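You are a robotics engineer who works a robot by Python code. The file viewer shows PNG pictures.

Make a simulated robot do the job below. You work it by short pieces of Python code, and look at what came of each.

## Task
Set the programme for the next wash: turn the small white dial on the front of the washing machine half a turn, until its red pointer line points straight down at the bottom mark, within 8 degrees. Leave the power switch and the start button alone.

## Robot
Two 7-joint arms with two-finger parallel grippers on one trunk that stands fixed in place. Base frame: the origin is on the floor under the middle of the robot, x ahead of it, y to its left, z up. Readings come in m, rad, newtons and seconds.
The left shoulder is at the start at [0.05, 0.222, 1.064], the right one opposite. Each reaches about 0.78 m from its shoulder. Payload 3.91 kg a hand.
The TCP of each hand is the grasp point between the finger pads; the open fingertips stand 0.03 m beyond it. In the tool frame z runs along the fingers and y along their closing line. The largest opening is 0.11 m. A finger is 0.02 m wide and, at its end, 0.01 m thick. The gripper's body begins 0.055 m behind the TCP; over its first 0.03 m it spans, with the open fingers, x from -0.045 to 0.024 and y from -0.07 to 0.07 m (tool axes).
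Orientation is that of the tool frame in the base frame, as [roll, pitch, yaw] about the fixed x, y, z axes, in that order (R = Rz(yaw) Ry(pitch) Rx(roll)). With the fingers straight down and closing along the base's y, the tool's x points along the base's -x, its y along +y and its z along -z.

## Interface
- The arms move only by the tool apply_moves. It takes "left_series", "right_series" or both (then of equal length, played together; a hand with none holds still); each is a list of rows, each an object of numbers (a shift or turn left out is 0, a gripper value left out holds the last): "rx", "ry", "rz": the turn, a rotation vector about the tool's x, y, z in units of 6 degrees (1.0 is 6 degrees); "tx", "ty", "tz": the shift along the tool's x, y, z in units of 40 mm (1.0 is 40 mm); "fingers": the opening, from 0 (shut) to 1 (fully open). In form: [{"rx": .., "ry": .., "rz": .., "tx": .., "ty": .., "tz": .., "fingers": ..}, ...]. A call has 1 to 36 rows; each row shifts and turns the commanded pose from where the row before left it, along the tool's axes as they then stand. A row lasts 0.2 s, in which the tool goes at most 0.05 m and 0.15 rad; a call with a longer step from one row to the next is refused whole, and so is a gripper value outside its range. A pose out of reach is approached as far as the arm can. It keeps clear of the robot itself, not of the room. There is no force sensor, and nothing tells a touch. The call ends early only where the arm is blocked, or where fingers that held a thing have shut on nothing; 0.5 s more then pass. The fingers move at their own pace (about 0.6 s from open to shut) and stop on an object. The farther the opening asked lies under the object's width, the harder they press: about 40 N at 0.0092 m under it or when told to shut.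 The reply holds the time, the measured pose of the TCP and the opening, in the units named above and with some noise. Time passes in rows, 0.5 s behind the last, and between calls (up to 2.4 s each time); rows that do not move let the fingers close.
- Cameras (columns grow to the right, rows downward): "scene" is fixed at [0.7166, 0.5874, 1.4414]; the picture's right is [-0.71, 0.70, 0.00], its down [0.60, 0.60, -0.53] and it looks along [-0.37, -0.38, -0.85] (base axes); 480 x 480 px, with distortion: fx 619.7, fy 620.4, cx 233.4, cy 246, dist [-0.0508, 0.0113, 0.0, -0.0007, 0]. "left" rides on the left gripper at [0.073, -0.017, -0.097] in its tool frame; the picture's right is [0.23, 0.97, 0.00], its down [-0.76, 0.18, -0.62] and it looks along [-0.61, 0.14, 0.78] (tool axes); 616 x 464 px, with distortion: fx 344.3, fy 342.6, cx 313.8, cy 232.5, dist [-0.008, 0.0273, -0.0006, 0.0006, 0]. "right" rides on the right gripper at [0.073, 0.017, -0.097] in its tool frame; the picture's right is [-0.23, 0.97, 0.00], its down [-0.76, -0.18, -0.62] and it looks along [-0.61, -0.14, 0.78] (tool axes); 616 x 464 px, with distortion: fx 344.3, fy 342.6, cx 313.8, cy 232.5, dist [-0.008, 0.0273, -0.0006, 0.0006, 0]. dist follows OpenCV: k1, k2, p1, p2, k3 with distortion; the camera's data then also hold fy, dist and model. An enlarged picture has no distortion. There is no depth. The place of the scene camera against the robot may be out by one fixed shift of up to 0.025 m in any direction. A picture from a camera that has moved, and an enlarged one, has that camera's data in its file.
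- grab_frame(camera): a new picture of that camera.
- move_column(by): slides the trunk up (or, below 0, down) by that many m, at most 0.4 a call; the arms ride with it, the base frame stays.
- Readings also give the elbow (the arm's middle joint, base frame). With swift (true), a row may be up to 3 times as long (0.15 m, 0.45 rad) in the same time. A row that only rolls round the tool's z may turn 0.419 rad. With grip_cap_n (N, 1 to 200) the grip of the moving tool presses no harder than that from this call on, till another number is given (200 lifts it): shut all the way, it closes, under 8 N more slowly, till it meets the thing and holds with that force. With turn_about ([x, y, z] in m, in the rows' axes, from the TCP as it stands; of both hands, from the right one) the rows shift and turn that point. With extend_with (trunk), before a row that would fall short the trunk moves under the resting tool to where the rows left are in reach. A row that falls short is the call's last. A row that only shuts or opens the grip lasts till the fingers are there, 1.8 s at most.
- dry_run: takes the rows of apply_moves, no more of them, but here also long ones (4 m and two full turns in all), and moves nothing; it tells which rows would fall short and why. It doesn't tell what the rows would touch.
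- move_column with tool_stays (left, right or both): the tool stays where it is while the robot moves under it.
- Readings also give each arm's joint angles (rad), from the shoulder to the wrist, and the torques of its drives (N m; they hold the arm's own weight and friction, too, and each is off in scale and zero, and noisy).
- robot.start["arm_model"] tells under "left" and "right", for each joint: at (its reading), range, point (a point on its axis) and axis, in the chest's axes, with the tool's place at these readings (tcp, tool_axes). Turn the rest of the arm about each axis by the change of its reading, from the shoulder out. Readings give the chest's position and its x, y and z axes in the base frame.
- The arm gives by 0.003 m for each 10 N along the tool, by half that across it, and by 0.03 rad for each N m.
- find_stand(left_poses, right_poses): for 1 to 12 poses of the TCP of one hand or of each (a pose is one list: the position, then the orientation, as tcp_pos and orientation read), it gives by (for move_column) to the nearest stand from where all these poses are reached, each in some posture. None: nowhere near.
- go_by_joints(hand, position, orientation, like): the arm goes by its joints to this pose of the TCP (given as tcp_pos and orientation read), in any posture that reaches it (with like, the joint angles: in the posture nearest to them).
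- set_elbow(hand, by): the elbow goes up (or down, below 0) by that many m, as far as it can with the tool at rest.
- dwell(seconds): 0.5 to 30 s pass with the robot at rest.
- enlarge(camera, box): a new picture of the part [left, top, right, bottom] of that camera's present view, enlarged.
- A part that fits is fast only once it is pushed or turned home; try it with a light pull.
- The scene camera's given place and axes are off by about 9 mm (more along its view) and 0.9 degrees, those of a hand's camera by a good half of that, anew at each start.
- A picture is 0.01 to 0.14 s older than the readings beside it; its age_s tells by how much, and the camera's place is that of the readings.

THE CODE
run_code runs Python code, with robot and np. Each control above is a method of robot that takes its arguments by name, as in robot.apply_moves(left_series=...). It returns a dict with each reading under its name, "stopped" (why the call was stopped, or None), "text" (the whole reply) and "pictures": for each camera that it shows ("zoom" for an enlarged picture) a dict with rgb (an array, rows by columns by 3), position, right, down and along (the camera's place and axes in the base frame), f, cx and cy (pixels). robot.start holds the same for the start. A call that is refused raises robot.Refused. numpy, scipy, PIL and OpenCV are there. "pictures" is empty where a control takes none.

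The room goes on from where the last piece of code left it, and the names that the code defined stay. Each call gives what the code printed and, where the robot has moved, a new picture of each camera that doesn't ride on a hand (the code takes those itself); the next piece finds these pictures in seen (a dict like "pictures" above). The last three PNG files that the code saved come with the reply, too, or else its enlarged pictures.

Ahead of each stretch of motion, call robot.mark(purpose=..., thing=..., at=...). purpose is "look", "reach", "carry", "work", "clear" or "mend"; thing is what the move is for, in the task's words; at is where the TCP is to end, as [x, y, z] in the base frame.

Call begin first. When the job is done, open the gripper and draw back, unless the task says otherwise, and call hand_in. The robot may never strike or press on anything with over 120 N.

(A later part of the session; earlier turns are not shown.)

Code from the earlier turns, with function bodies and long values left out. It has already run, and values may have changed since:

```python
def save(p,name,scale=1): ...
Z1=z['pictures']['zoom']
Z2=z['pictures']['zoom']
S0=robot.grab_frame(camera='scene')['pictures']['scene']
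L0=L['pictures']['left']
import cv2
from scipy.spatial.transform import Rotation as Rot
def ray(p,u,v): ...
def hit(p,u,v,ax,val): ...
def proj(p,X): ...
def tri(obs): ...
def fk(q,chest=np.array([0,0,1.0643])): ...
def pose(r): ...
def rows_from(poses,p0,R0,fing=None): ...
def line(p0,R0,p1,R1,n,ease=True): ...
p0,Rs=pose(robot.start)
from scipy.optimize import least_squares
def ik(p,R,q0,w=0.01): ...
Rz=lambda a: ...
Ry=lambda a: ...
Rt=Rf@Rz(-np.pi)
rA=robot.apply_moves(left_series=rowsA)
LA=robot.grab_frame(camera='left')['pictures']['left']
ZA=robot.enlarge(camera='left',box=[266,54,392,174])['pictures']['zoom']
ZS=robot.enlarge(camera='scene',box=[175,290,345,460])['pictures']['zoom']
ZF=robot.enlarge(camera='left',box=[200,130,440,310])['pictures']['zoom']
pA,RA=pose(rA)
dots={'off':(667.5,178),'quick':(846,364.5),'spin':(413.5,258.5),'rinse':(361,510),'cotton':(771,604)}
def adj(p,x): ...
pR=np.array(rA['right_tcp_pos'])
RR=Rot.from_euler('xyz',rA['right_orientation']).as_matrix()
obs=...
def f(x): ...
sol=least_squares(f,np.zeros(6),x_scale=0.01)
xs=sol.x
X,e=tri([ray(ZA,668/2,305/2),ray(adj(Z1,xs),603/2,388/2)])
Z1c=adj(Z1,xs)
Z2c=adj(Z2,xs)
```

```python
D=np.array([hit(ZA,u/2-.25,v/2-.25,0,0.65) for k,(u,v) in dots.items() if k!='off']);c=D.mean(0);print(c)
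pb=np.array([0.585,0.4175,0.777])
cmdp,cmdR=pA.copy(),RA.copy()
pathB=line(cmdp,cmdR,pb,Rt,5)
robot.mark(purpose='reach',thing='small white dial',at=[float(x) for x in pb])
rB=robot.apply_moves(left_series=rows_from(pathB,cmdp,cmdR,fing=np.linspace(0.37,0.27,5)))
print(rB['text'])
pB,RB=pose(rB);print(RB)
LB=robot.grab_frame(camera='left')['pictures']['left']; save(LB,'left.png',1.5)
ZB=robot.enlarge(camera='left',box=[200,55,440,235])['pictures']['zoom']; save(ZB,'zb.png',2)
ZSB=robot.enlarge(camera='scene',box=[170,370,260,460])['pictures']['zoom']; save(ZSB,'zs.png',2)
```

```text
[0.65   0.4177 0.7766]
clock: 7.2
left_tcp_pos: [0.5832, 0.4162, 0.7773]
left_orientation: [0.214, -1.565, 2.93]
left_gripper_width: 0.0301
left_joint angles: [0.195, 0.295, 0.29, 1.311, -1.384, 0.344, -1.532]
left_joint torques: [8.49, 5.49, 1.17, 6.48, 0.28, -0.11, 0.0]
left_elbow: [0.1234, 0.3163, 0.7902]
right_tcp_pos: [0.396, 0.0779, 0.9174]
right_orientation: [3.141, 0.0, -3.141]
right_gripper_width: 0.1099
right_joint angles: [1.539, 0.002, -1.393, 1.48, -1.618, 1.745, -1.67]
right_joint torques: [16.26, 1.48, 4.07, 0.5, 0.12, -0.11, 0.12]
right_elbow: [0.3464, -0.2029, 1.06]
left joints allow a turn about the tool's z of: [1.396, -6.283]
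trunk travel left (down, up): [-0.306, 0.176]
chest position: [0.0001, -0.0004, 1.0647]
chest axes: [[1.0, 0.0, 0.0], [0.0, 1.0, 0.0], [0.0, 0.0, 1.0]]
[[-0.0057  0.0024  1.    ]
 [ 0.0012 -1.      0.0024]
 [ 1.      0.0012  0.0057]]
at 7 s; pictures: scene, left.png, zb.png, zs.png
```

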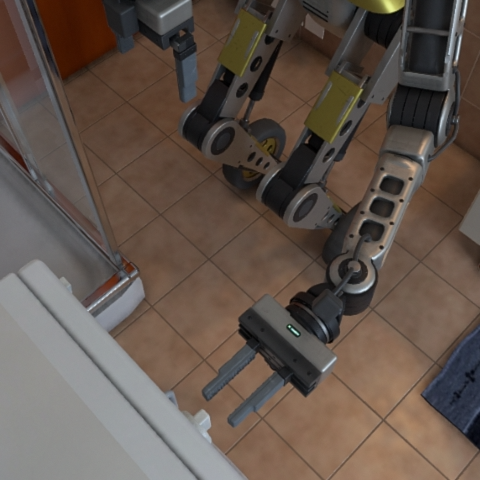

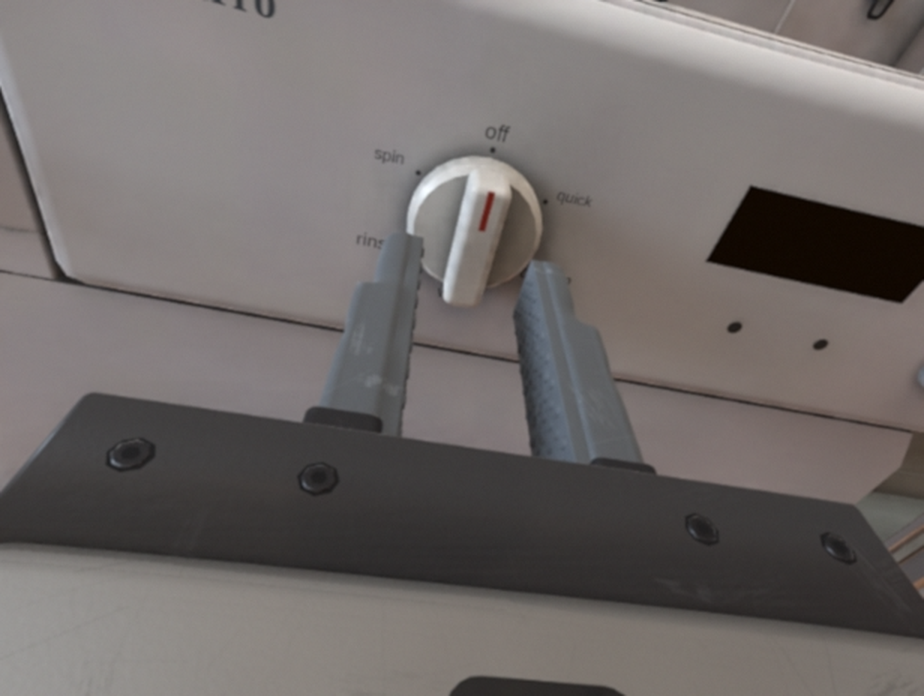

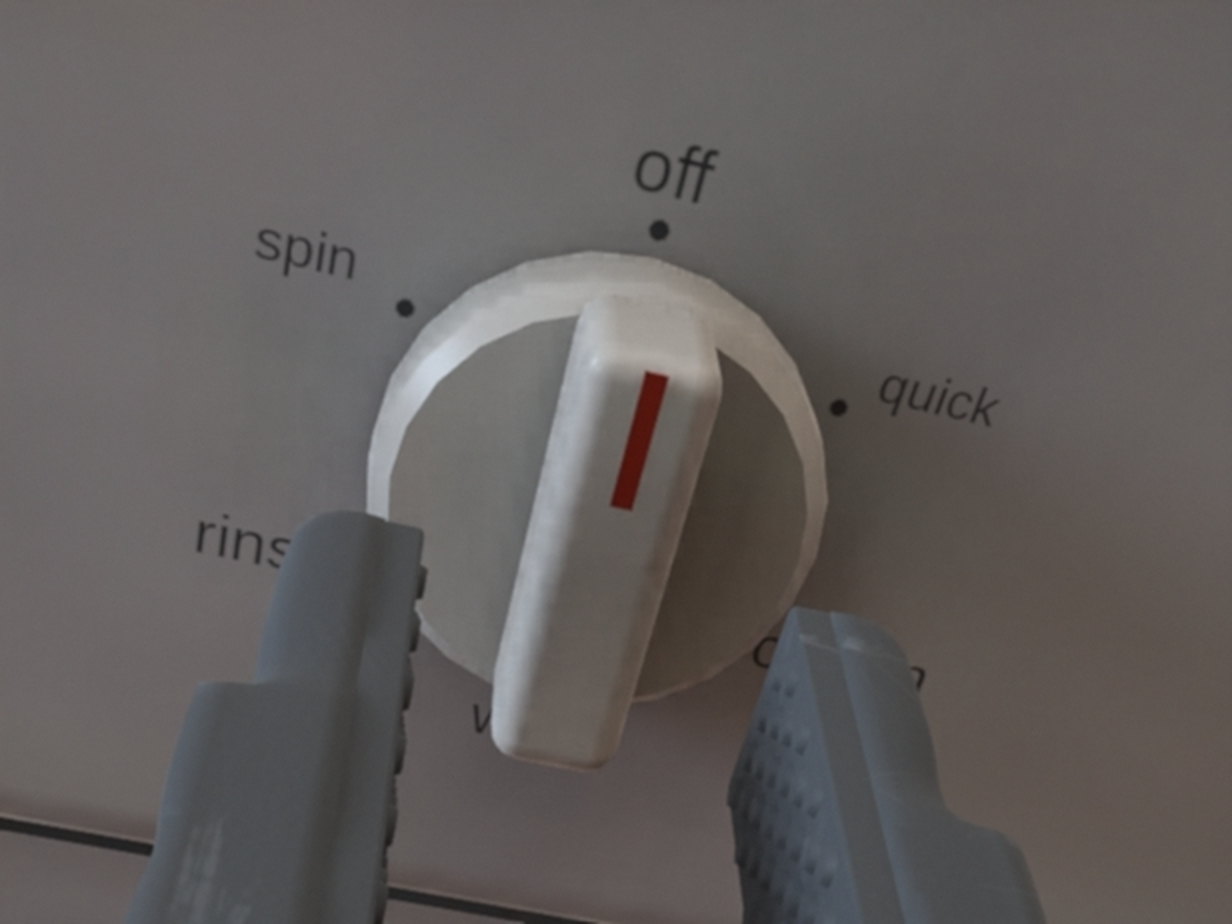

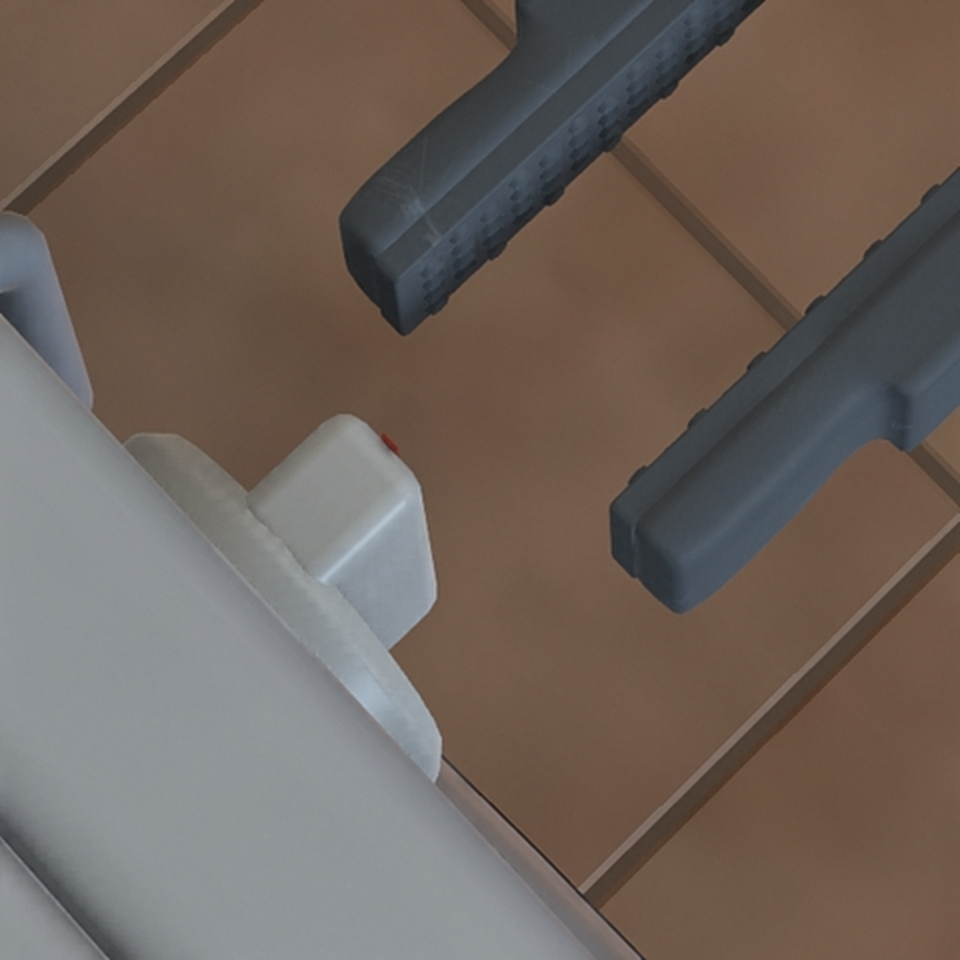

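```python
def adjh(p,x,R): return adj(p,np.r_[R@x[:3],R@x[3:]])
def dotc(p,u,v,r=8):
    g=p['rgb'].astype(float).mean(2);u0,v0=int(round(u)),int(round(v))
    w=g[v0-r:v0+r+1,u0-r:u0+r+1]; bg=np.median(np.r_[w[0],w[-1],w[:,0],w[:,-1]]); m=np.clip(bg-w-0.25*(bg-w.min()),0,None)
    yy,xx=np.mgrid[v0-r:v0+r+1,u0-r:u0+r+1]; return np.array([(m*xx).sum(),(m*yy).sum()])/m.sum()
h2=lambda u,v:np.array([u/2-.25,v/2-.25])
dA={k:dotc(ZA,*h2(*dots[k])) for k in('off','quick','spin','rinse')}
dB={k:dotc(ZB,*h2(*uv)) for k,uv in {'off':(659,230),'quick':(838,407),'spin':(405,308)}.items()}
ang={'off':0,'quick':60,'spin':-60,'rinse':-120,'cotton':120,'wool':180}
ledA=[dotc(LA,673.5/1.5,246.5/1.5,6),dotc(LA,736/1.5,260.5/1.5,6)];ledB=[dotc(LB,734/1.5,327/1.5,8),dotc(LB,821/1.5,344/1.5,8)]
for k in dB: print(k,tri([ray(ZA,*dA[k]),ray(ZB,*dB[k])]))
print('red',tri([ray(ZA,*h2(668.5,305)),ray(ZB,*h2(657.5,374))]),tri([ray(ZA,*h2(632,443)),ray(ZB,*h2(621,507.5))]))
def resid(x):
    xh,xs=x[:6],x[6:12]; h,g,xp,yc,zc,rm,xf,r1,r2=x[12:21]; leds=x[21:25]; eA=x[25:31]
    out=[]
    def add(p,X,uv,s): out.append((proj(p,X)-uv)/s)
    zA=adj(adjh(ZA,xh,RA),eA);lA=adj(adjh(LA,xh,RA),eA);zB=adjh(ZB,xh,RB);lB=adjh(LB,xh,RB);zF=adjh(ZF,xh,RA);l0=adjh(L0,xh,Rs)
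    sA=adj(ZS,xs);sB=adj(ZSB,xs)
    for cam,d in((zA,dA),(zB,dB)):
        for k,uv in d.items():
            a=np.radians(ang[k]);add(cam,[xp,yc-rm*np.sin(a),zc+rm*np.cos(a)],uv,0.4)
    for i in range(2):
        add(lA,[xp,*leds[2*i:2*i+2]],ledA[i],0.7);add(lB,[xp,*leds[2*i:2*i+2]],ledB[i],0.7)
    add(zA,[xf,yc,zc+r1],h2(668.5,305),0.6);add(zB,[xf,yc,zc+r1],h2(657.5,375),0.6)
    add(zA,[xf,yc,zc+r2],h2(632,443),0.6);add(zB,[xf,yc,zc+r2],h2(621,507.5),0.6)
    add(sB,[xf,yc,zc+r1],h2(392,440),1)
    T=lambda p,R,sx,sy,w:p+R@np.array([sx*h,sy*(w/2+g),0.03])
    add(zF,T(pA,RA,1,-1,.0441),h2(339,127),1);add(zF,T(pA,RA,1,1,.0441),h2(871,240),1)
    add(zB,T(pB,RB,1,-1,.0301),h2(423,530),1);add(zB,T(pB,RB,1,1,.0301),h2(793,607),1)
    add(l0,T(p0,Rs,1,-1,.1099),np.array([276,207])/1.5,1.5);add(l0,T(p0,Rs,1,1,.1099),np.array([659,288])/1.5,1.5)
    add(sA,T(pA,RA,1,-1,.0441),h2(733,420),1.5);add(sA,T(pA,RA,1,1,.0441),h2(561,262),1.5);add(sA,T(pA,RA,-1,1,.0441),h2(559,294),1.5)
    add(sB,T(pB,RB,1,-1,.0301),h2(612,505),2);add(sB,T(pB,RB,1,1,.0301),h2(400,275),2);add(sB,T(pB,RB,-1,1,.0301),h2(402,333),2);add(sB,T(pB,RB,-1,-1,.0301),h2(612,555),2)
    for p,X,uv,s in obs[4:]: add(adj(p,xs),X,np.array(uv),3)
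    out+= [xh[:3]/0.004,xh[3:]/0.007,xs[:3]/0.018,xs[3:]/0.012,[(h-0.007)/0.002,g/0.001],eA[:3]/0.0004,eA[3:]/0.001]
    return np.concatenate(out)
x0=np.r_[np.zeros(6),xs,0.007,0,0.65,0.4175,0.777,0.025,0.626,0.02,0.008,0.31,0.76,0.28,0.76,np.zeros(6)]
sol=least_squares(resid,x0,x_scale=0.01);x=sol.x;sd=np.sqrt(np.diag(np.linalg.inv(sol.jac.T@sol.jac)))
print(x[:6],x[6:12]);print('h,g,xp,yc,zc,rm,xf,r1,r2',x[12:21],sd[12:21]);print(np.round(sol.fun,1))
sB=adj(ZSB,x[6:12])
print('fin base',hit(sB,*h2(247,500),2,x[16]+0.021),hit(sB,*h2(322,581),2,x[16]+0.021))
```

```text
off (array([0.6488, 0.4167, 0.8017]), [np.float64(0.0011047768243046072), np.float64(0.0011047768243045608)])
quick (array([0.6406, 0.3973, 0.7921]), [np.float64(0.0008482570039734373), np.float64(0.0008482570039735828)])
spin (array([0.6634, 0.4379, 0.7848]), [np.float64(0.0010659607303355214), np.float64(0.0010659607303353765)])
red (array([0.6259, 0.4164, 0.7971]), [np.float64(0.0010781363666755991), np.float64(0.0010781363666755536)]) (array([0.6284, 0.4161, 0.7839]), [np.float64(0.0010449594759045343), np.float64(0.0010449594759045335)])
[ 0.0035 -0.0029 -0.0043 -0.0142 -0.0024 -0.0046] [ 0.0214 -0.0184 -0.0044  0.0056 -0.0066  0.0041]
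h,g,xp,yc,zc,rm,xf,r1,r2 [0.0087 0.0008 0.6506 0.4151 0.7776 0.0254 0.6268 0.0207 0.0081] [0.0006 0.0001 0.0007 0.0001 0.0007 0.0001 0.0003 0.0003 0.0003]
[ 0.1  0.2 -0.2  0.   0.2  0.1  0.  -0.3 -0.  -0.2  0.2  0.1 -0.5  0.
 -0.1  0.1  0.1 -0.   0.   0.1 -0.  -0.1  0.2  0.4 -0.  -0.4 -0.1 -0.4
  0.2  0.4 -0.1  0.  -2.  -2.4 -2.  -2.5  0.8  2.   1.5  2.   3.8  2.1
  2.7  1.2  0.9  0.3  0.9  0.6 -0.1  1.2  0.3 -1.  -1.2  1.1 -0.3 -0.2
  0.5 -1.2 -0.3 -0.  -0.8 -1.  -0.3  0.6 -0.8 -0.2  0.9 -0.7 -1.1 -2.
 -0.3 -0.7  1.2 -1.  -0.2  0.5 -0.6  0.3  0.8  0.8  0.1 -1.2 -0.5  0.
  0.2 -0.8]
fin base [0.641  0.4096 0.7986] [0.6412 0.4205 0.7986]
at 7 s; pictures: none, as the robot has not moved
```

```python
def camR(p): 
    M=np.array([p['right'],p['down'],p['along']]).T;U,_,V=np.linalg.svd(M);return U@V
for p,(pp,R) in ((L0,(p0,Rs)),(LA,pose(rA)),(ZA,pose(rA)),(ZF,pose(rA)),(LB,pose(rB)),(ZB,pose(rB))):
    print(R.T@(p['position']-pp),Rot.from_matrix(R.T@camR(p)).as_rotvec())
tc=Rs.T@(L0['position']-p0);Rc=Rs.T@camR(L0)
def toolpose(p):
    R=camR(p)@Rc.T;return p['position']-R@tc,R
LB2=robot.grab_frame(camera='left');print(LB2['text']);LB2=LB2['pictures']['left']
print(toolpose(LB2),toolpose(ZB))
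ZB2=robot.enlarge(camera='left',box=[200,55,440,235])['pictures']['zoom']; save(ZB2,'zb.png',2)
print({k:dotc(ZB2,*v) for k,v in dB.items()},dB)
for z in (ZF,ZB,ZB2): print(z['f'],z['cx'],z['cy'])
```

```text
[ 0.0725 -0.0194 -0.0974] [-0.5649 -0.4485  1.2873]
[ 0.0716 -0.0163 -0.0982] [-0.5624 -0.4504  1.2861]
[ 0.0716 -0.0163 -0.0982] [-0.5624 -0.4504  1.2861]
[ 0.0716 -0.0163 -0.0982] [-0.5624 -0.4504  1.2861]
[ 0.0718 -0.0173 -0.097 ] [-0.5668 -0.4483  1.2885]
[ 0.0718 -0.0173 -0.097 ] [-0.5668 -0.4483  1.2885]
taken
(array([0.5835, 0.414 , 0.7765]), array([[-0.005 ,  0.0005,  1.    ],
       [ 0.0003, -1.    ,  0.0005],
       [ 1.    ,  0.0003,  0.005 ]])) (array([0.5835, 0.414 , 0.7765]), array([[-0.005 ,  0.0005,  1.    ],
       [ 0.0003, -1.    ,  0.0005],
       [ 1.    ,  0.0003,  0.005 ]]))
{'off': array([329.1339, 114.7389]), 'quick': array([418.7588, 203.4445]), 'spin': array([202.091 , 153.6797])} {'off': array([329.1486, 114.7463]), 'quick': array([418.7386, 203.4529]), 'spin': array([202.1017, 153.6655])}
878.5 292.3 262.7
880.1 292.3 455.5
880.1 292.3 455.5
at 7 s; pictures: zb.png
```

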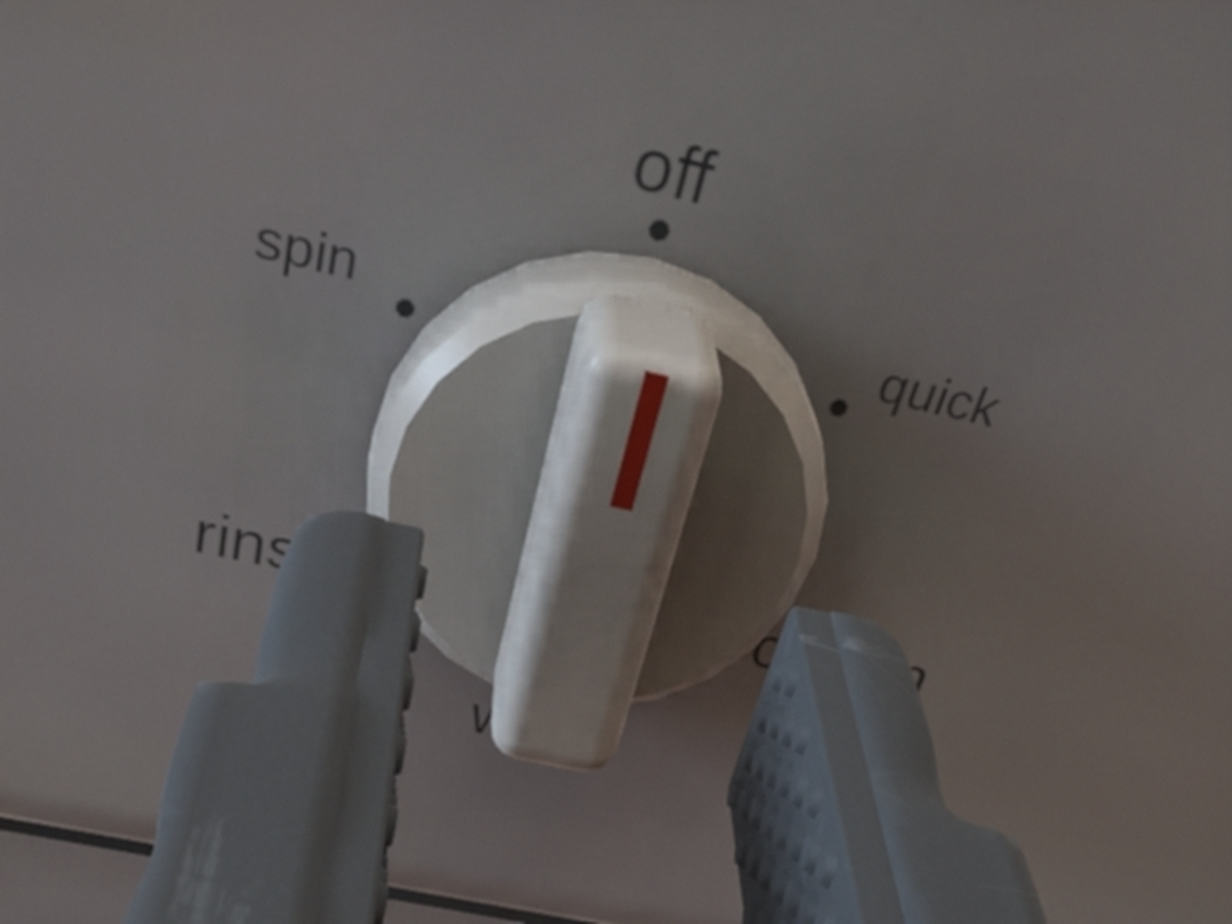

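```python
tc=np.array([0.0725,-0.017,-0.0973]);Rc=Rot.from_rotvec([-0.5647,-0.4491,1.2873]).as_matrix()
def hcam(p,pp,R,xh):
    q=dict(p);M=R@Rot.from_rotvec(xh[3:]).as_matrix()@Rc
    q['position']=pp+R@(tc+xh[:3]);q['right'],q['down'],q['along']=M.T;return q
def best(r):
    p,R=pose(r);pf,Rk,_=fk(np.array(r['left_joint angles']),np.array([0,0,r['chest position'][2]]))
    return (p+pf)/2,Rot.from_matrix([R,Rk]).mean().as_matrix()
for r in (robot.start,rA,rB): print(pose(r)[0],best(r)[0])
bA,bB=best(rA),best(rB)
def pert(b,e): return b[0]+e[:3],Rot.from_rotvec(e[3:]).as_matrix()@b[1]
def resid(x):
    xh,xs=x[:6],x[6:12]; h,g,xp,yc,zc,rm,xf,r1,r2=x[12:21]; leds=x[21:25]; eA=x[25:31];eB=x[31:37]
    pA,RA=pert(bA,eA);pB,RB=pert(bB,eB)
    out=[]
    def add(p,X,uv,s): out.append((proj(p,X)-uv)/s)
    zA,lA,zF=[hcam(p,pA,RA,xh) for p in(ZA,LA,ZF)];zB,lB=[hcam(p,pB,RB,xh) for p in(ZB,LB)];l0=hcam(L0,p0,Rs,xh)
    sA=adj(ZS,xs);sB=adj(ZSB,xs)
    for cam,d in((zA,dA),(zB,dB)):
        for k,uv in d.items():
            a=np.radians(ang[k]);add(cam,[xp,yc-rm*np.sin(a),zc+rm*np.cos(a)],uv,0.4)
    for i in range(2):
        add(lA,[xp,*leds[2*i:2*i+2]],ledA[i],0.7);add(lB,[xp,*leds[2*i:2*i+2]],ledB[i],0.7)
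    add(zA,[xf,yc,zc+r1],h2(668.5,305),0.6);add(zB,[xf,yc,zc+r1],h2(657.5,375),0.6)
    add(zA,[xf,yc,zc+r2],h2(632,443),0.6);add(zB,[xf,yc,zc+r2],h2(621,507.5),0.6)
    add(sB,[xf,yc,zc+r1],h2(392,440),1)
    T=lambda p,R,sx,sy,w:p+R@np.array([sx*h,sy*(w/2+g),0.03])
    add(zF,T(pA,RA,1,-1,.0441),h2(339,127),1);add(zF,T(pA,RA,1,1,.0441),h2(871,240),1)
    add(zB,T(pB,RB,1,-1,.0301),h2(423,530),1);add(zB,T(pB,RB,1,1,.0301),h2(793,607),1)
    add(l0,T(p0,Rs,1,-1,.1099),np.array([276,207])/1.5,1.5);add(l0,T(p0,Rs,1,1,.1099),np.array([659,288])/1.5,1.5)
    add(sA,T(pA,RA,1,-1,.0441),h2(733,420),1.5);add(sA,T(pA,RA,1,1,.0441),h2(561,262),1.5);add(sA,T(pA,RA,-1,1,.0441),h2(559,294),1.5)
    add(sB,T(pB,RB,1,-1,.0301),h2(612,505),2);add(sB,T(pB,RB,1,1,.0301),h2(400,275),2);add(sB,T(pB,RB,-1,1,.0301),h2(402,333),2);add(sB,T(pB,RB,-1,-1,.0301),h2(612,555),2)
    for p,X,uv,s in obs[4:]: add(adj(p,xs),X,np.array(uv),3)
    out+= [xh[:3]/0.004,xh[3:]/0.007,xs[:3]/0.018,xs[3:]/0.012,[(h-0.007)/0.002,g/0.001],eA[:3]/0.0005,eA[3:]/0.0015,eB[:3]/0.0005,eB[3:]/0.0015]
    return np.concatenate(out)
sol=least_squares(resid,np.r_[x0,np.zeros(6)],x_scale=0.01);x=sol.x;sd=np.sqrt(np.diag(np.linalg.inv(sol.jac.T@sol.jac)))
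print(x[:6],x[6:12],x[25:]);print('h,g,xp,yc,zc,rm,xf,r1,r2',x[12:21],sd[12:21]);print(np.round(sol.fun,1))
sB=adj(ZSB,x[6:12]);print('B',pert(bB,x[31:37]))
print('fin base',hit(sB,*h2(247,500),2,x[16]+0.021),hit(sB,*h2(322,581),2,x[16]+0.021))
XF=x.copy()
```

```text
[0.3012 0.3132 0.9783] [0.301  0.3134 0.9788]
[0.4856 0.4305 0.7903] [0.4853 0.4302 0.7906]
[0.5832 0.4162 0.7773] [0.5833 0.4164 0.7771]
[ 0.0029 -0.0022 -0.0039 -0.0108 -0.0062 -0.003 ] [ 0.0214 -0.0166 -0.0043  0.005  -0.005   0.0109] [-0.0001 -0.0005 -0.0004 -0.0003  0.0006 -0.0004  0.      0.0005  0.0004
  0.0003 -0.0003 -0.0004]
h,g,xp,yc,zc,rm,xf,r1,r2 [0.0085 0.0007 0.6511 0.4156 0.7772 0.0254 0.6267 0.0209 0.0083] [0.0006 0.0001 0.0009 0.0004 0.0008 0.0001 0.0005 0.0003 0.0003]
[-0.1  0.1  0.3 -0.  -0.3  0.2 -0.1 -0.1  0.   0.1  0.1  0.1  0.5 -0.3
  0.1 -0.  -0.1  0.   0.2 -0.1 -0.1  0.   0.3  0.2 -0.6 -0.3 -0.  -0.4
 -0.2  0.3  0.  -0.1 -0.4  0.2  0.3 -0.4  0.1  0.1  0.1  0.4 -0.3 -0.2
  0.2 -0.6  0.2 -0.3  0.7 -0.1 -0.3  0.4  0.1 -0.4 -0.8  1.5  0.   0.1
  0.2 -0.9  0.3  0.2 -0.4 -0.7  0.4  0.5 -0.2 -0.2  0.7 -0.5 -1.  -1.5
 -0.9 -0.4  1.2 -0.9 -0.2  0.4 -0.4  0.9  0.8  0.7 -0.1 -1.  -0.7 -0.2
  0.4 -0.3  0.1  1.   0.7  0.2 -0.2 -0.3]
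B (array([0.5833, 0.4168, 0.7775]), array([[-0.0056,  0.0019,  1.    ],
       [ 0.0014, -1.    ,  0.0019],
       [ 1.    ,  0.0014,  0.0056]]))
fin base [0.641  0.4101 0.7982] [0.6411 0.4211 0.7982]
at 7 s; pictures: none, as the robot has not moved
```

```python
d=np.array([0.025,-0.0014,-0.0004])
pathC=line(pb,Rt,pb+d,Rt,4)
rows=rows_from(pathC,pb,Rt,fing=[0.26,0.24,0.22,0.2])+[dict(fingers=0.0)]
robot.mark(purpose='reach',thing='small white dial',at=[0.6087,0.4156,0.7772])
rC=robot.apply_moves(left_series=rows,grip_cap_n=25)
print(rC['text']);print(best(rC))
ZC=robot.enlarge(camera='left',box=[200,75,440,255])['pictures']['zoom']; save(ZC,'zb.png',2)
ZSC=robot.enlarge(camera='scene',box=[170,370,260,460])['pictures']['zoom']; save(ZSC,'zs.png',2)
```

```text
clock: 9.2
left_tcp_pos: [0.6092, 0.4137, 0.7774]
left_orientation: [-1.646, -1.564, -1.497]
left_gripper_width: 0.0129
left_joint angles: [0.293, 0.288, 0.276, 1.201, -1.377, 0.356, -1.587]
left_joint torques: [9.64, 5.52, 2.32, 5.8, 0.41, -0.5, -0.09]
left_elbow: [0.1505, 0.3103, 0.799]
right_tcp_pos: [0.396, 0.0778, 0.9173]
right_orientation: [3.141, 0.0, -3.141]
right_gripper_width: 0.1099
right_joint angles: [1.539, 0.002, -1.393, 1.48, -1.618, 1.745, -1.67]
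right_joint torques: [16.37, 1.2, 4.0, 0.63, 0.11, 0.06, 0.03]
right_elbow: [0.3464, -0.2029, 1.06]
left joints allow a turn about the tool's z of: [1.396, -6.283]
trunk travel left (down, up): [-0.306, 0.176]
chest position: [0.0001, -0.0006, 1.0647]
chest axes: [[1.0, 0.0, 0.0], [0.0, 1.0, 0.0003], [0.0, -0.0003, 1.0]]
(array([0.6092, 0.4142, 0.7776]), array([[ 0.0003, -0.0019,  1.    ],
       [-0.0063, -1.    , -0.0019],
       [ 1.    , -0.0063, -0.0003]]))
at 9 s; pictures: scene, zb.png, zs.png
```

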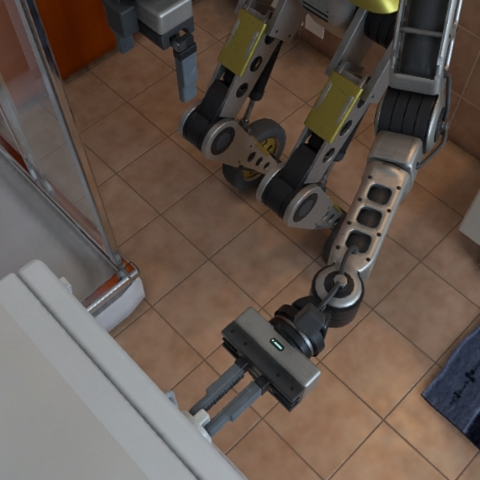

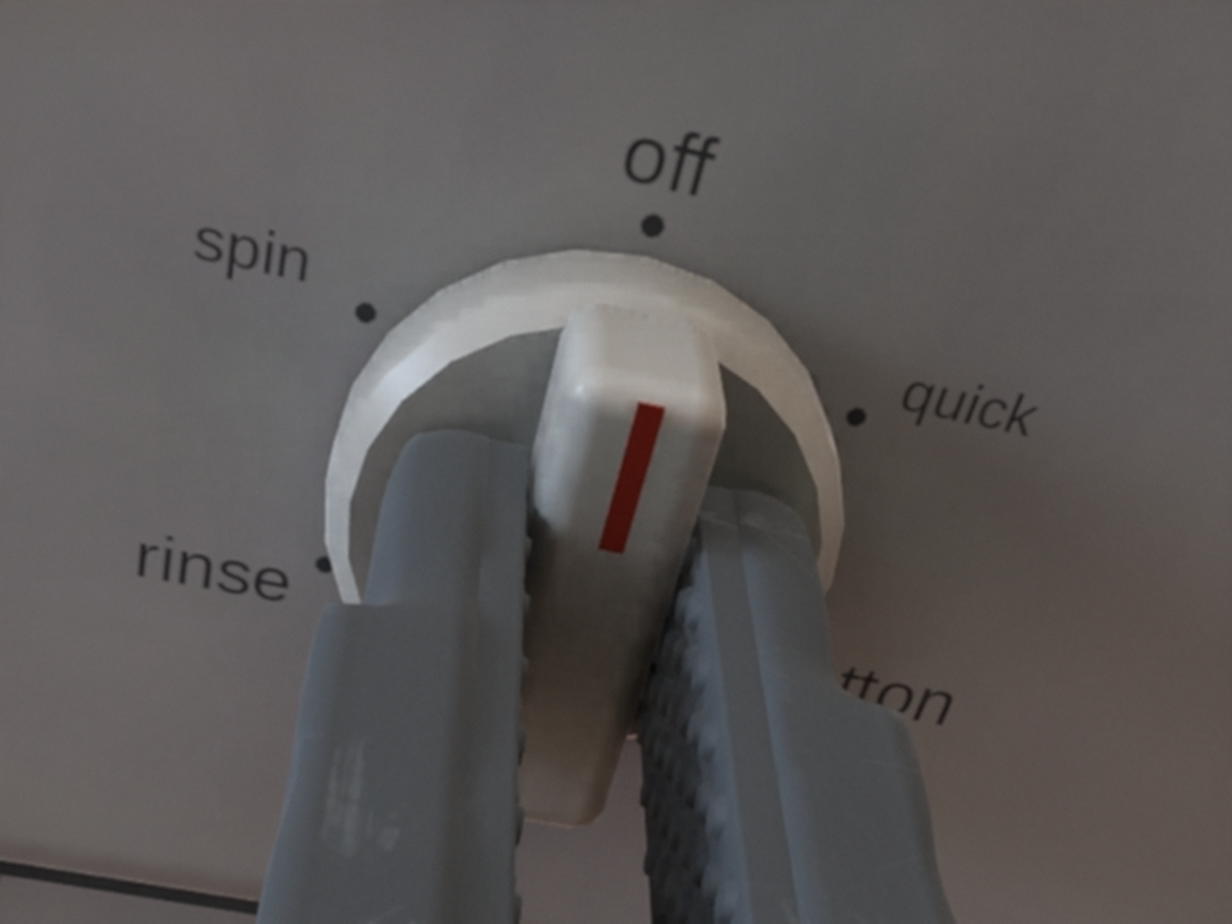

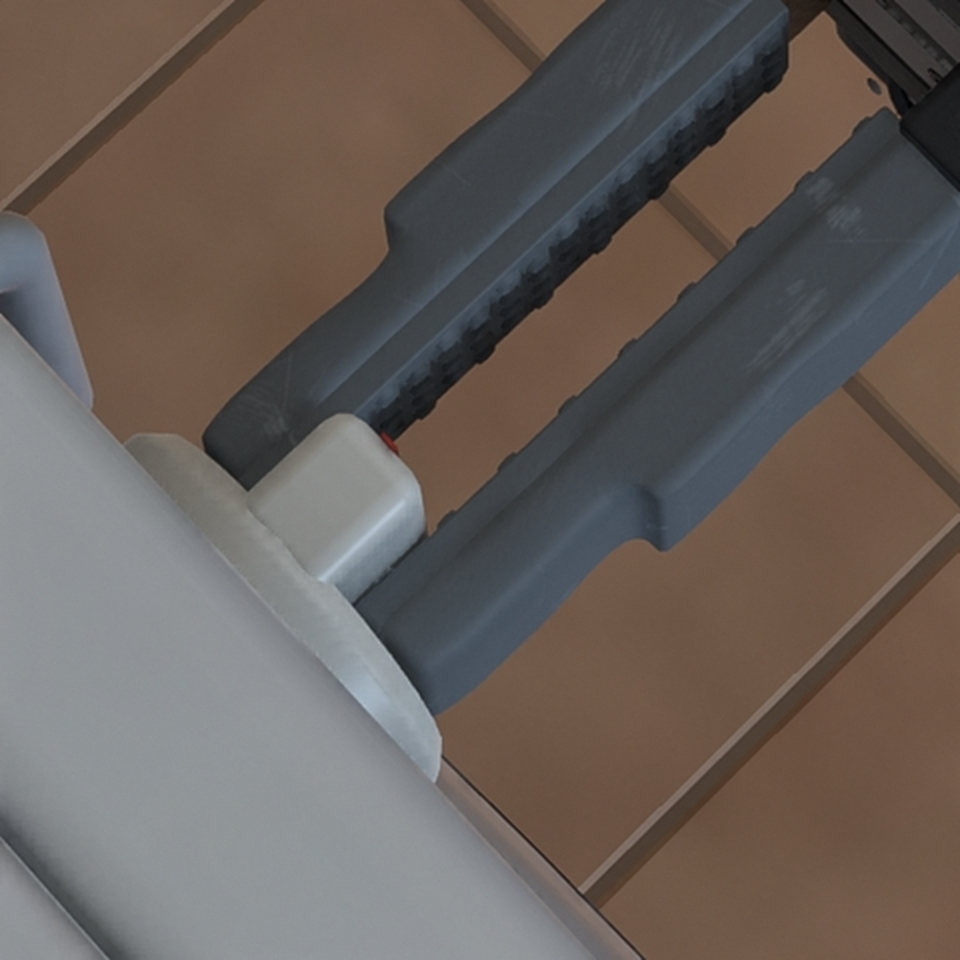

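```python
def pointer(z,r):
    p,R=best(r);c=hcam(z,p,R,XF[:6]);a=z['rgb'].astype(float)
    m=((a[...,0]>1.9*a[...,1])&(a[...,0]>1.9*a[...,2])&(a[...,0]>25)).astype(np.uint8)
    n,lab,st,ce=cv2.connectedComponentsWithStats(m);i=1+np.argmax(st[1:,4]);vv,uu=np.nonzero(lab==i)
    P=np.array([hit(c,u,v,0,XF[18]) for u,v in zip(uu,vv)])[:,1:];cen=P.mean(0)-XF[15:17]
    e=np.linalg.svd(P-P.mean(0),full_matrices=False)[2][0];e*=np.sign(e@cen)
    return np.degrees(np.arctan2(-e[0],e[1])),np.degrees(np.arctan2(-cen[0],cen[1])),np.linalg.norm(cen),len(P)
print(pointer(ZC,rC))
print(robot.dry_run(left_series=[dict(rz=-2.0)]*16)['text'])
robot.mark(purpose='work',thing='small white dial',at=[0.609,0.415,0.7774])
rD=robot.apply_moves(left_series=[dict(rz=-0.75),dict(rz=-1.0),dict(rz=-0.75)])
print(rD['text']);print(best(rD))
ZD=robot.enlarge(camera='left',box=[200,75,440,255])['pictures']['zoom']; save(ZD,'zb.png',2)
print(pointer(ZD,rD))
```

```text
(np.float64(0.3809766687246046), np.float64(5.334968732052947), np.float64(0.014801659834188708), 910)
every row is in reach
clock: 10.3
left_tcp_pos: [0.6101, 0.4145, 0.7768]
left_orientation: [1.57, -1.342, 1.569]
left_gripper_width: 0.0177
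left_joint angles: [0.288, 0.305, 0.251, 1.199, -1.332, 0.337, -1.37]
left_joint torques: [10.44, 6.06, 3.13, 6.78, 1.59, -0.58, 0.94]
left_elbow: [0.1504, 0.3171, 0.8009]
right_tcp_pos: [0.3962, 0.0778, 0.9172]
right_orientation: [3.141, 0.0, -3.141]
right_gripper_width: 0.1099
right_joint angles: [1.539, 0.002, -1.393, 1.48, -1.618, 1.745, -1.67]
right_joint torques: [16.3, 1.59, 3.95, 0.75, 0.07, -0.08, 0.04]
right_elbow: [0.3464, -0.2029, 1.06]
left joints allow a turn about the tool's z of: [1.571, -6.283]
trunk travel left (down, up): [-0.306, 0.176]
chest position: [0.0003, -0.0006, 1.0647]
chest axes: [[1.0, 0.0, -0.0003], [0.0, 1.0, 0.0002], [0.0003, -0.0002, 1.0]]
(array([0.6096, 0.4148, 0.777 ]), array([[-0.    , -0.0017,  1.    ],
       [ 0.2279, -0.9737, -0.0017],
       [ 0.9737,  0.2279,  0.0004]]))
(np.float64(-0.09263730772643859), np.float64(2.6141717377584968), np.float64(0.01519318484837394), 911)
at 10 s; pictures: scene, zb.png
```

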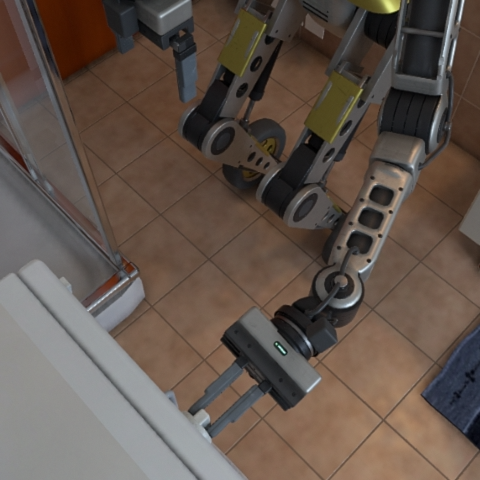

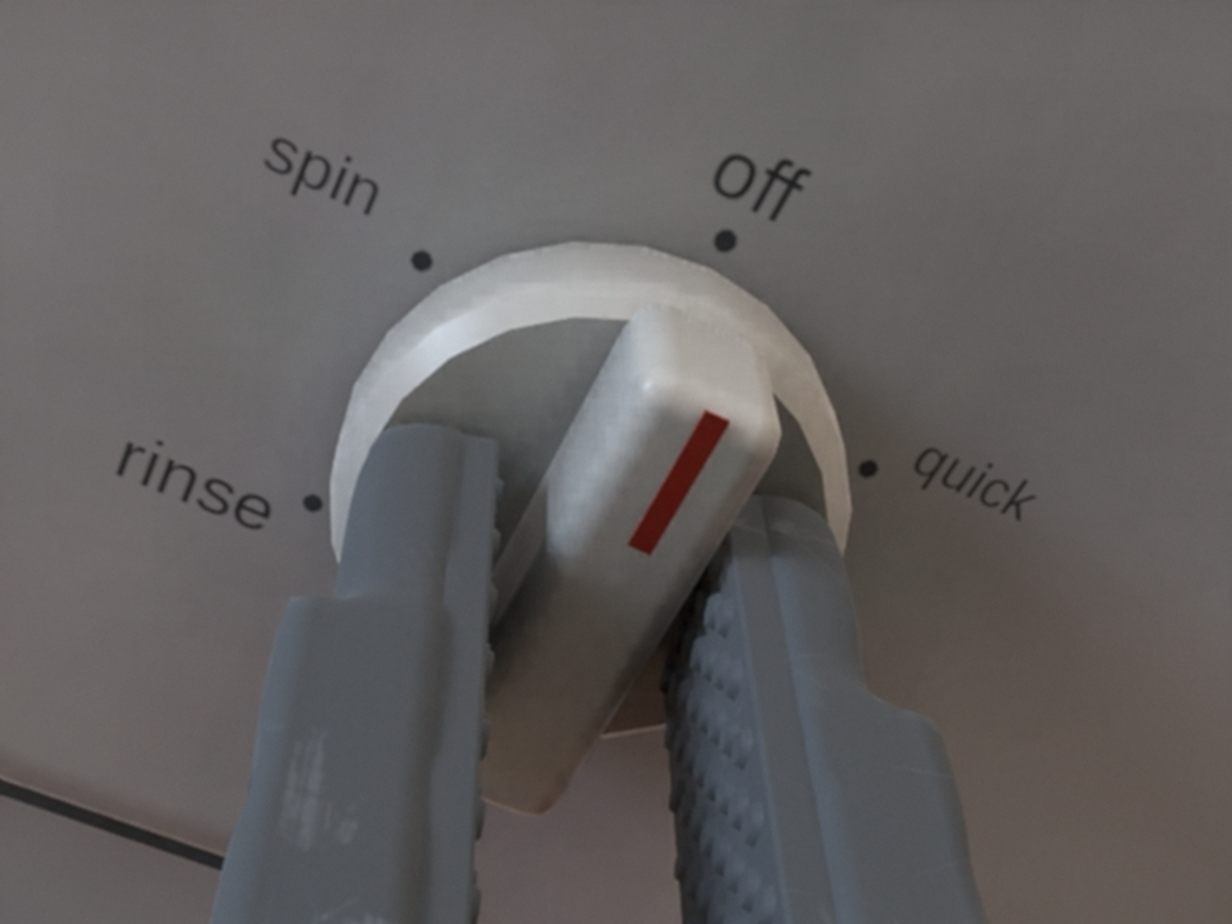

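```python
steps=np.array([10,20,23,23,23,23,21,14,8.]);print(steps.sum())
fg=[0.6]*7+[0.45,0.27]
rows=[dict(fingers=0.6)]+[dict(rz=float(-s/6),fingers=f) for s,f in zip(steps,fg)]
dr=robot.dry_run(left_series=rows+[dict(rz=2.0)]*16)['text'];print(dr)
if 'every row' in dr:
    robot.mark(purpose='mend',thing='small white dial',at=[0.609,0.415,0.7774])
    rE=robot.apply_moves(left_series=rows)
    print(rE['text']);print(best(rE))
    ZE=robot.enlarge(camera='left',box=[200,75,440,255])['pictures']['zoom']; save(ZE,'zb.png',2)
    ZSE=robot.enlarge(camera='scene',box=[170,370,260,460])['pictures']['zoom']; save(ZSE,'zs.png',2)
    print(pointer(ZE,rE))
```

```text
165.0
every row is in reach
clock: 13.6
left_tcp_pos: [0.6079, 0.4145, 0.7765]
left_orientation: [1.582, 1.568, 1.584]
left_gripper_width: 0.0291
left_joint angles: [0.269, 0.552, -0.113, 1.199, -0.192, 0.145, 0.749]
left_joint torques: [9.52, 5.93, 3.2, 5.48, 0.05, 0.73, -0.04]
left_elbow: [0.1379, 0.3788, 0.8243]
right_tcp_pos: [0.3959, 0.078, 0.9174]
right_orientation: [3.141, 0.0, -3.141]
right_gripper_width: 0.1099
right_joint angles: [1.539, 0.002, -1.393, 1.48, -1.618, 1.745, -1.67]
right_joint torques: [16.28, 1.45, 4.0, 0.45, 0.11, -0.1, 0.09]
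right_elbow: [0.3464, -0.2029, 1.06]
left joints allow a turn about the tool's z of: [4.538, -3.316]
trunk travel left (down, up): [-0.306, 0.176]
chest position: [-0.0, -0.0004, 1.0647]
chest axes: [[1.0, 0.0, 0.0001], [0.0, 1.0, 0.0], [-0.0001, 0.0, 1.0]]
(array([0.6084, 0.4154, 0.777 ]), array([[ 0.0001, -0.0022,  1.    ],
       [ 0.0027,  1.    ,  0.0022],
       [-1.    ,  0.0027,  0.0001]]))
(np.float64(0.27620502723202767), np.float64(2.6579320181422434), np.float64(0.014967452758190683), 572)
at 14 s; pictures: scene, zb.png, zs.png
```

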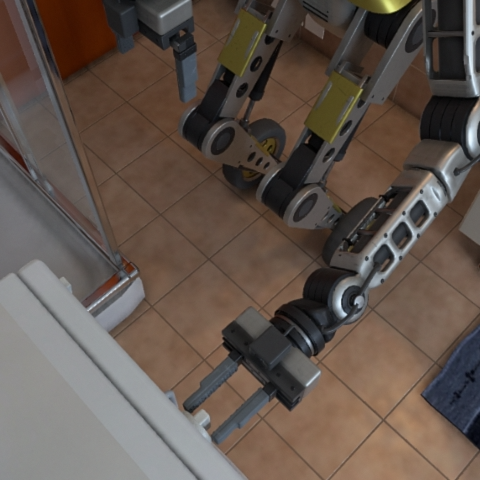

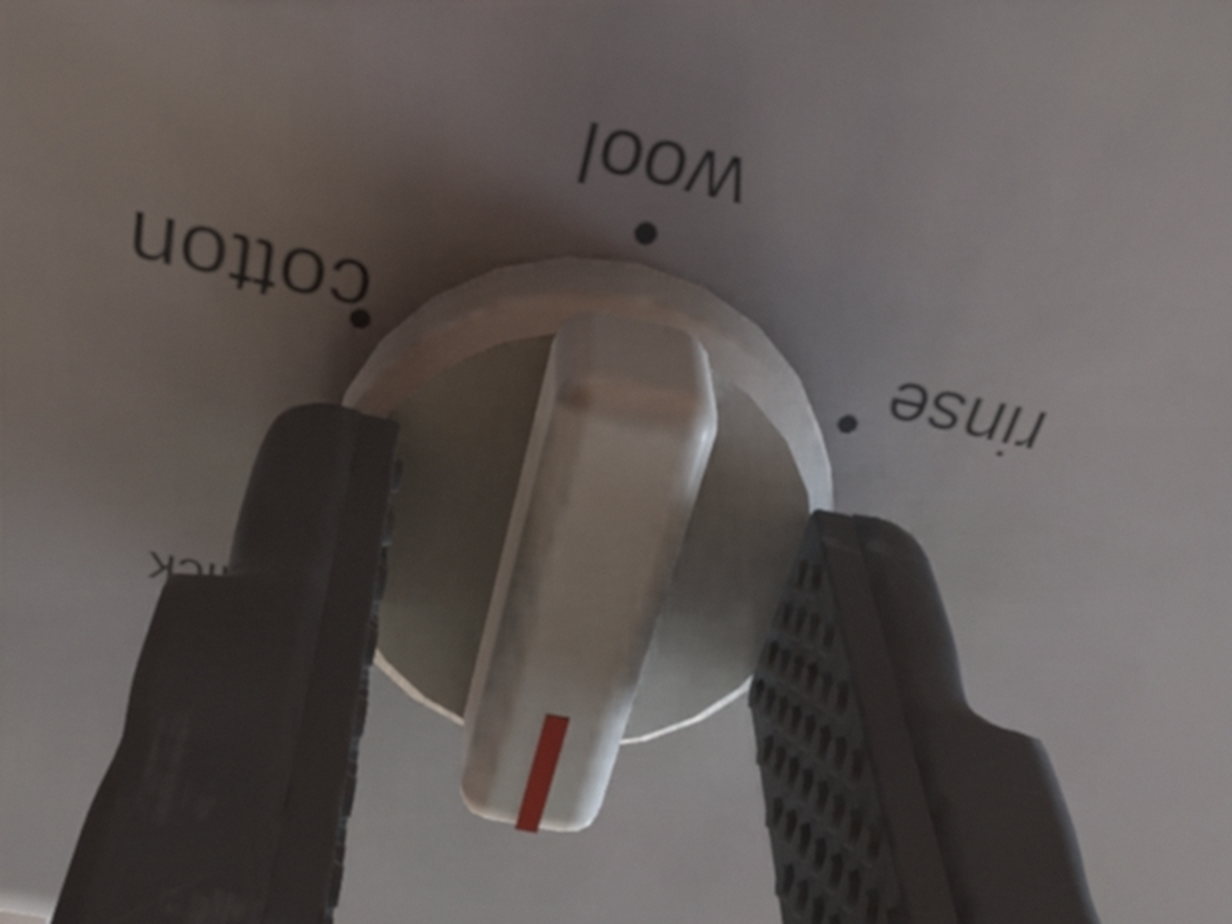

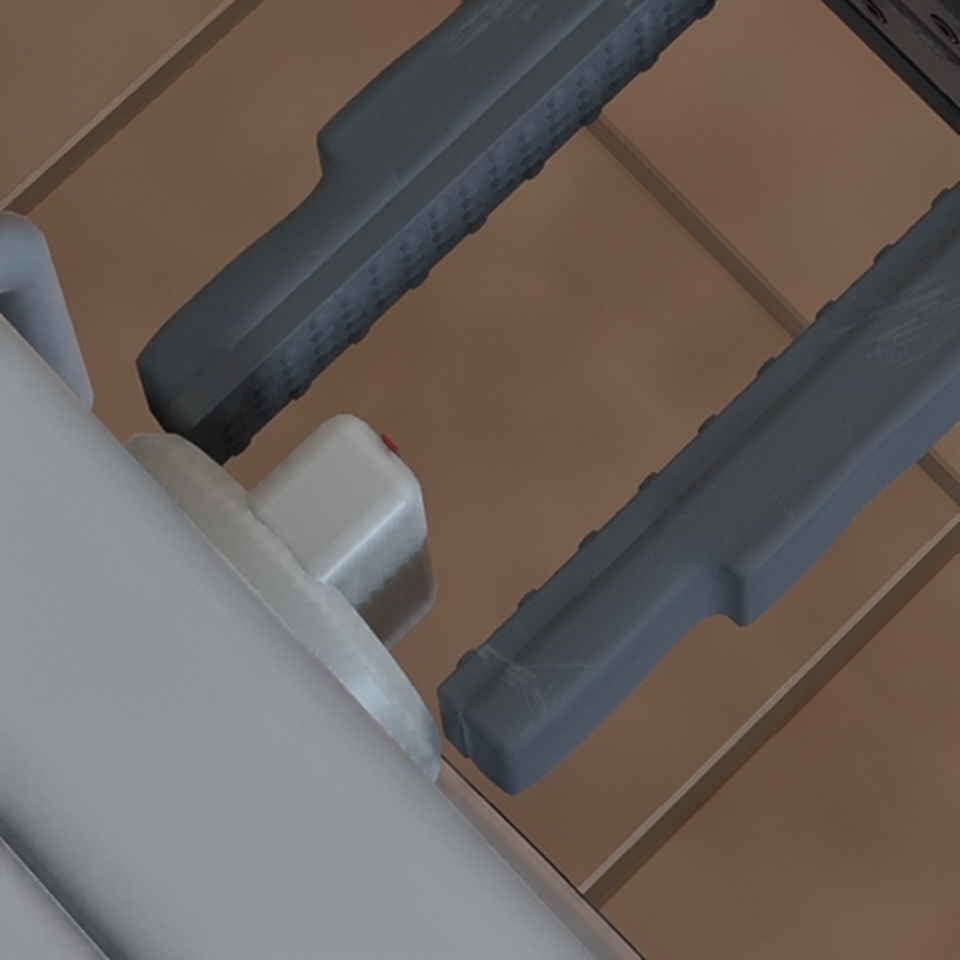

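```python
robot.mark(purpose='work',thing='small white dial',at=[0.609,0.415,0.7772])
rF=robot.apply_moves(left_series=[dict(fingers=0.0),dict(rz=0.75),dict(rz=1.0),dict(rz=0.75)])
print(rF['text']);print(best(rF))
ZG=robot.enlarge(camera='left',box=[200,75,440,255])['pictures']['zoom']; save(ZG,'zb.png',2)
print(pointer(ZG,rF))
```

```text
clock: 15.4
left_tcp_pos: [0.6081, 0.414, 0.7768]
left_orientation: [1.566, 1.312, 1.565]
left_gripper_width: 0.0126
left_joint angles: [0.269, 0.539, -0.094, 1.199, -0.309, 0.152, 0.59]
left_joint torques: [9.15, 6.87, 4.81, 4.73, 0.13, 0.31, -0.09]
left_elbow: [0.1367, 0.3749, 0.8202]
right_tcp_pos: [0.3961, 0.0779, 0.9173]
right_orientation: [3.141, 0.0, -3.141]
right_gripper_width: 0.1099
right_joint angles: [1.539, 0.002, -1.393, 1.478, -1.618, 1.745, -1.67]
right_joint torques: [16.76, 1.03, 3.84, 0.17, 0.15, -0.08, 0.03]
right_elbow: [0.3464, -0.2029, 1.06]
left joints allow a turn about the tool's z of: [4.189, -3.665]
trunk travel left (down, up): [-0.306, 0.176]
chest position: [0.0002, -0.0005, 1.0647]
chest axes: [[1.0, 0.0, -0.0002], [0.0, 1.0, 0.0002], [0.0002, -0.0002, 1.0]]
(array([0.6087, 0.4145, 0.7775]), array([[ 0.0023,  0.0013,  1.    ],
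       [ 0.2567,  0.9665, -0.0018],
       [-0.9665,  0.2567,  0.0019]]))
(np.float64(15.039372787894576), np.float64(18.47725484734238), np.float64(0.01623617842698219), 575)
at 15 s; pictures: scene, zb.png
```

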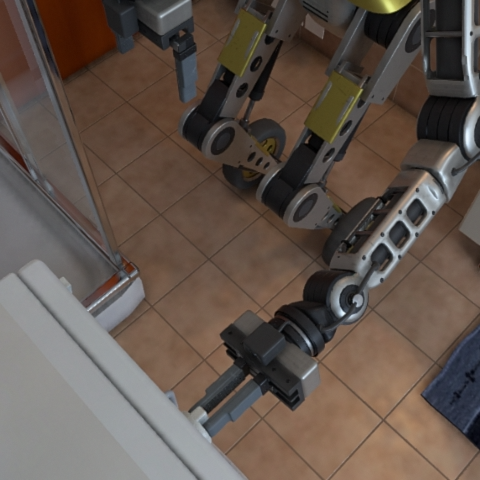

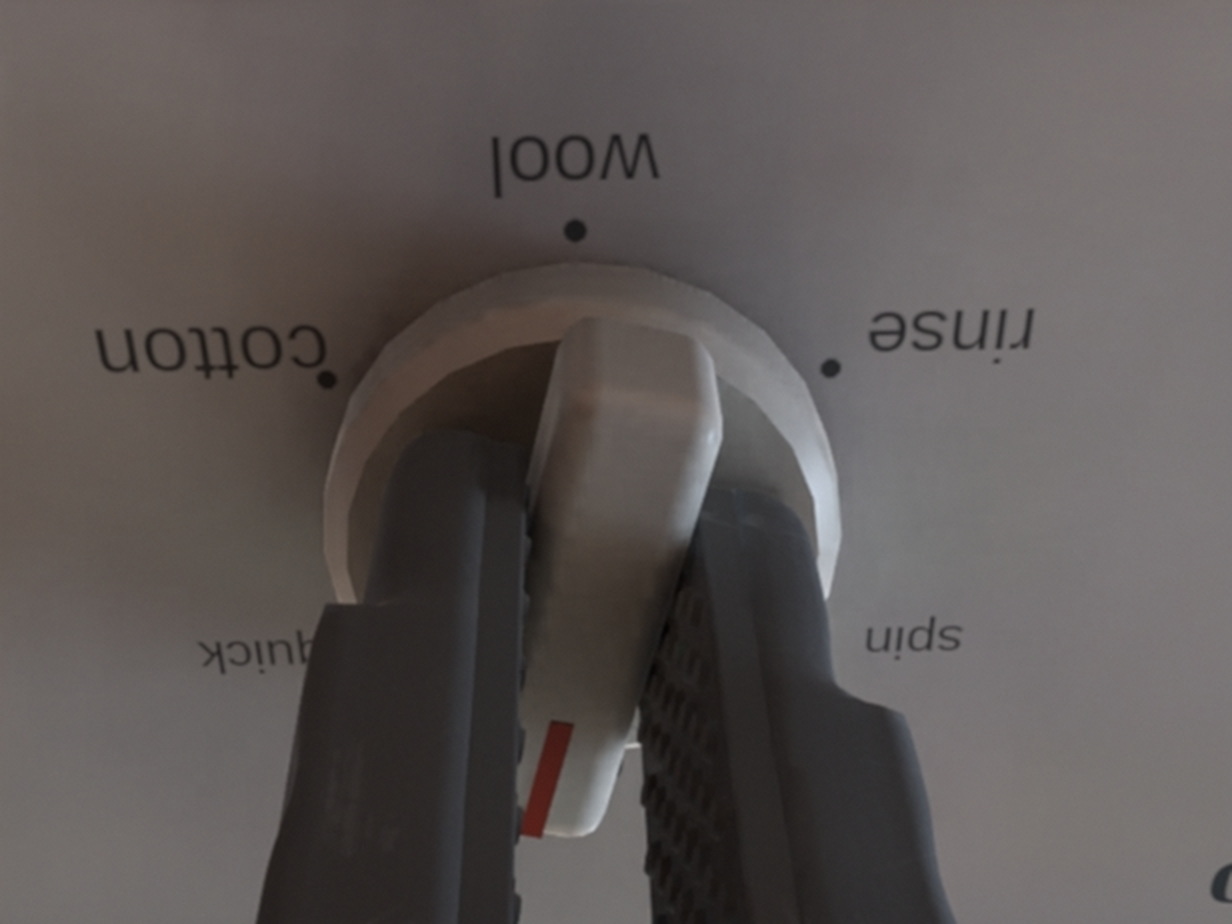

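```python
steps=np.array([6,10]+[12]*11+[10,7.]);print(steps.sum())
rows=[dict(rz=float(s/6)) for s in steps]
dr=robot.dry_run(left_series=rows)['text'];print(dr)
if 'every row' in dr:
    robot.mark(purpose='work',thing='small white dial',at=[0.609,0.415,0.7772])
    rH=robot.apply_moves(left_series=rows)
    print(rH['text']);print(best(rH))
    ZH=robot.enlarge(camera='left',box=[200,75,440,255])['pictures']['zoom']; save(ZH,'zb.png',2)
    print(pointer(ZH,rH))
```

```text
165.0
every row is in reach
clock: 18.8
left_tcp_pos: [0.6093, 0.4153, 0.778]
left_orientation: [-1.896, -1.566, -1.249]
left_gripper_width: 0.0126
left_joint angles: [0.293, 0.293, 0.271, 1.203, -1.382, 0.354, -1.574]
left_joint torques: [8.03, 4.47, 2.09, 4.39, 0.22, -0.28, -0.11]
left_elbow: [0.1458, 0.3125, 0.7972]
right_tcp_pos: [0.3958, 0.0777, 0.9174]
right_orientation: [3.141, 0.0, -3.141]
right_gripper_width: 0.1099
right_joint angles: [1.539, 0.002, -1.393, 1.48, -1.618, 1.745, -1.67]
right_joint torques: [16.24, 1.05, 3.85, 0.23, 0.09, -0.09, 0.05]
right_elbow: [0.3464, -0.2029, 1.06]
left joints allow a turn about the tool's z of: [1.396, -6.283]
trunk travel left (down, up): [-0.306, 0.176]
chest position: [-0.0001, -0.0007, 1.0647]
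chest axes: [[1.0, 0.0, 0.0003], [0.0, 1.0, 0.0004], [-0.0003, -0.0004, 1.0]]
(array([0.6094, 0.4151, 0.7784]), array([[ 0.0014, -0.0037,  1.    ],
       [-0.0044, -1.    , -0.0037],
       [ 1.    , -0.0044, -0.0015]]))
(np.float64(-179.79103853165358), np.float64(178.5246438404517), np.float64(0.013835605140201216), 619)
at 19 s; pictures: scene, zb.png
```

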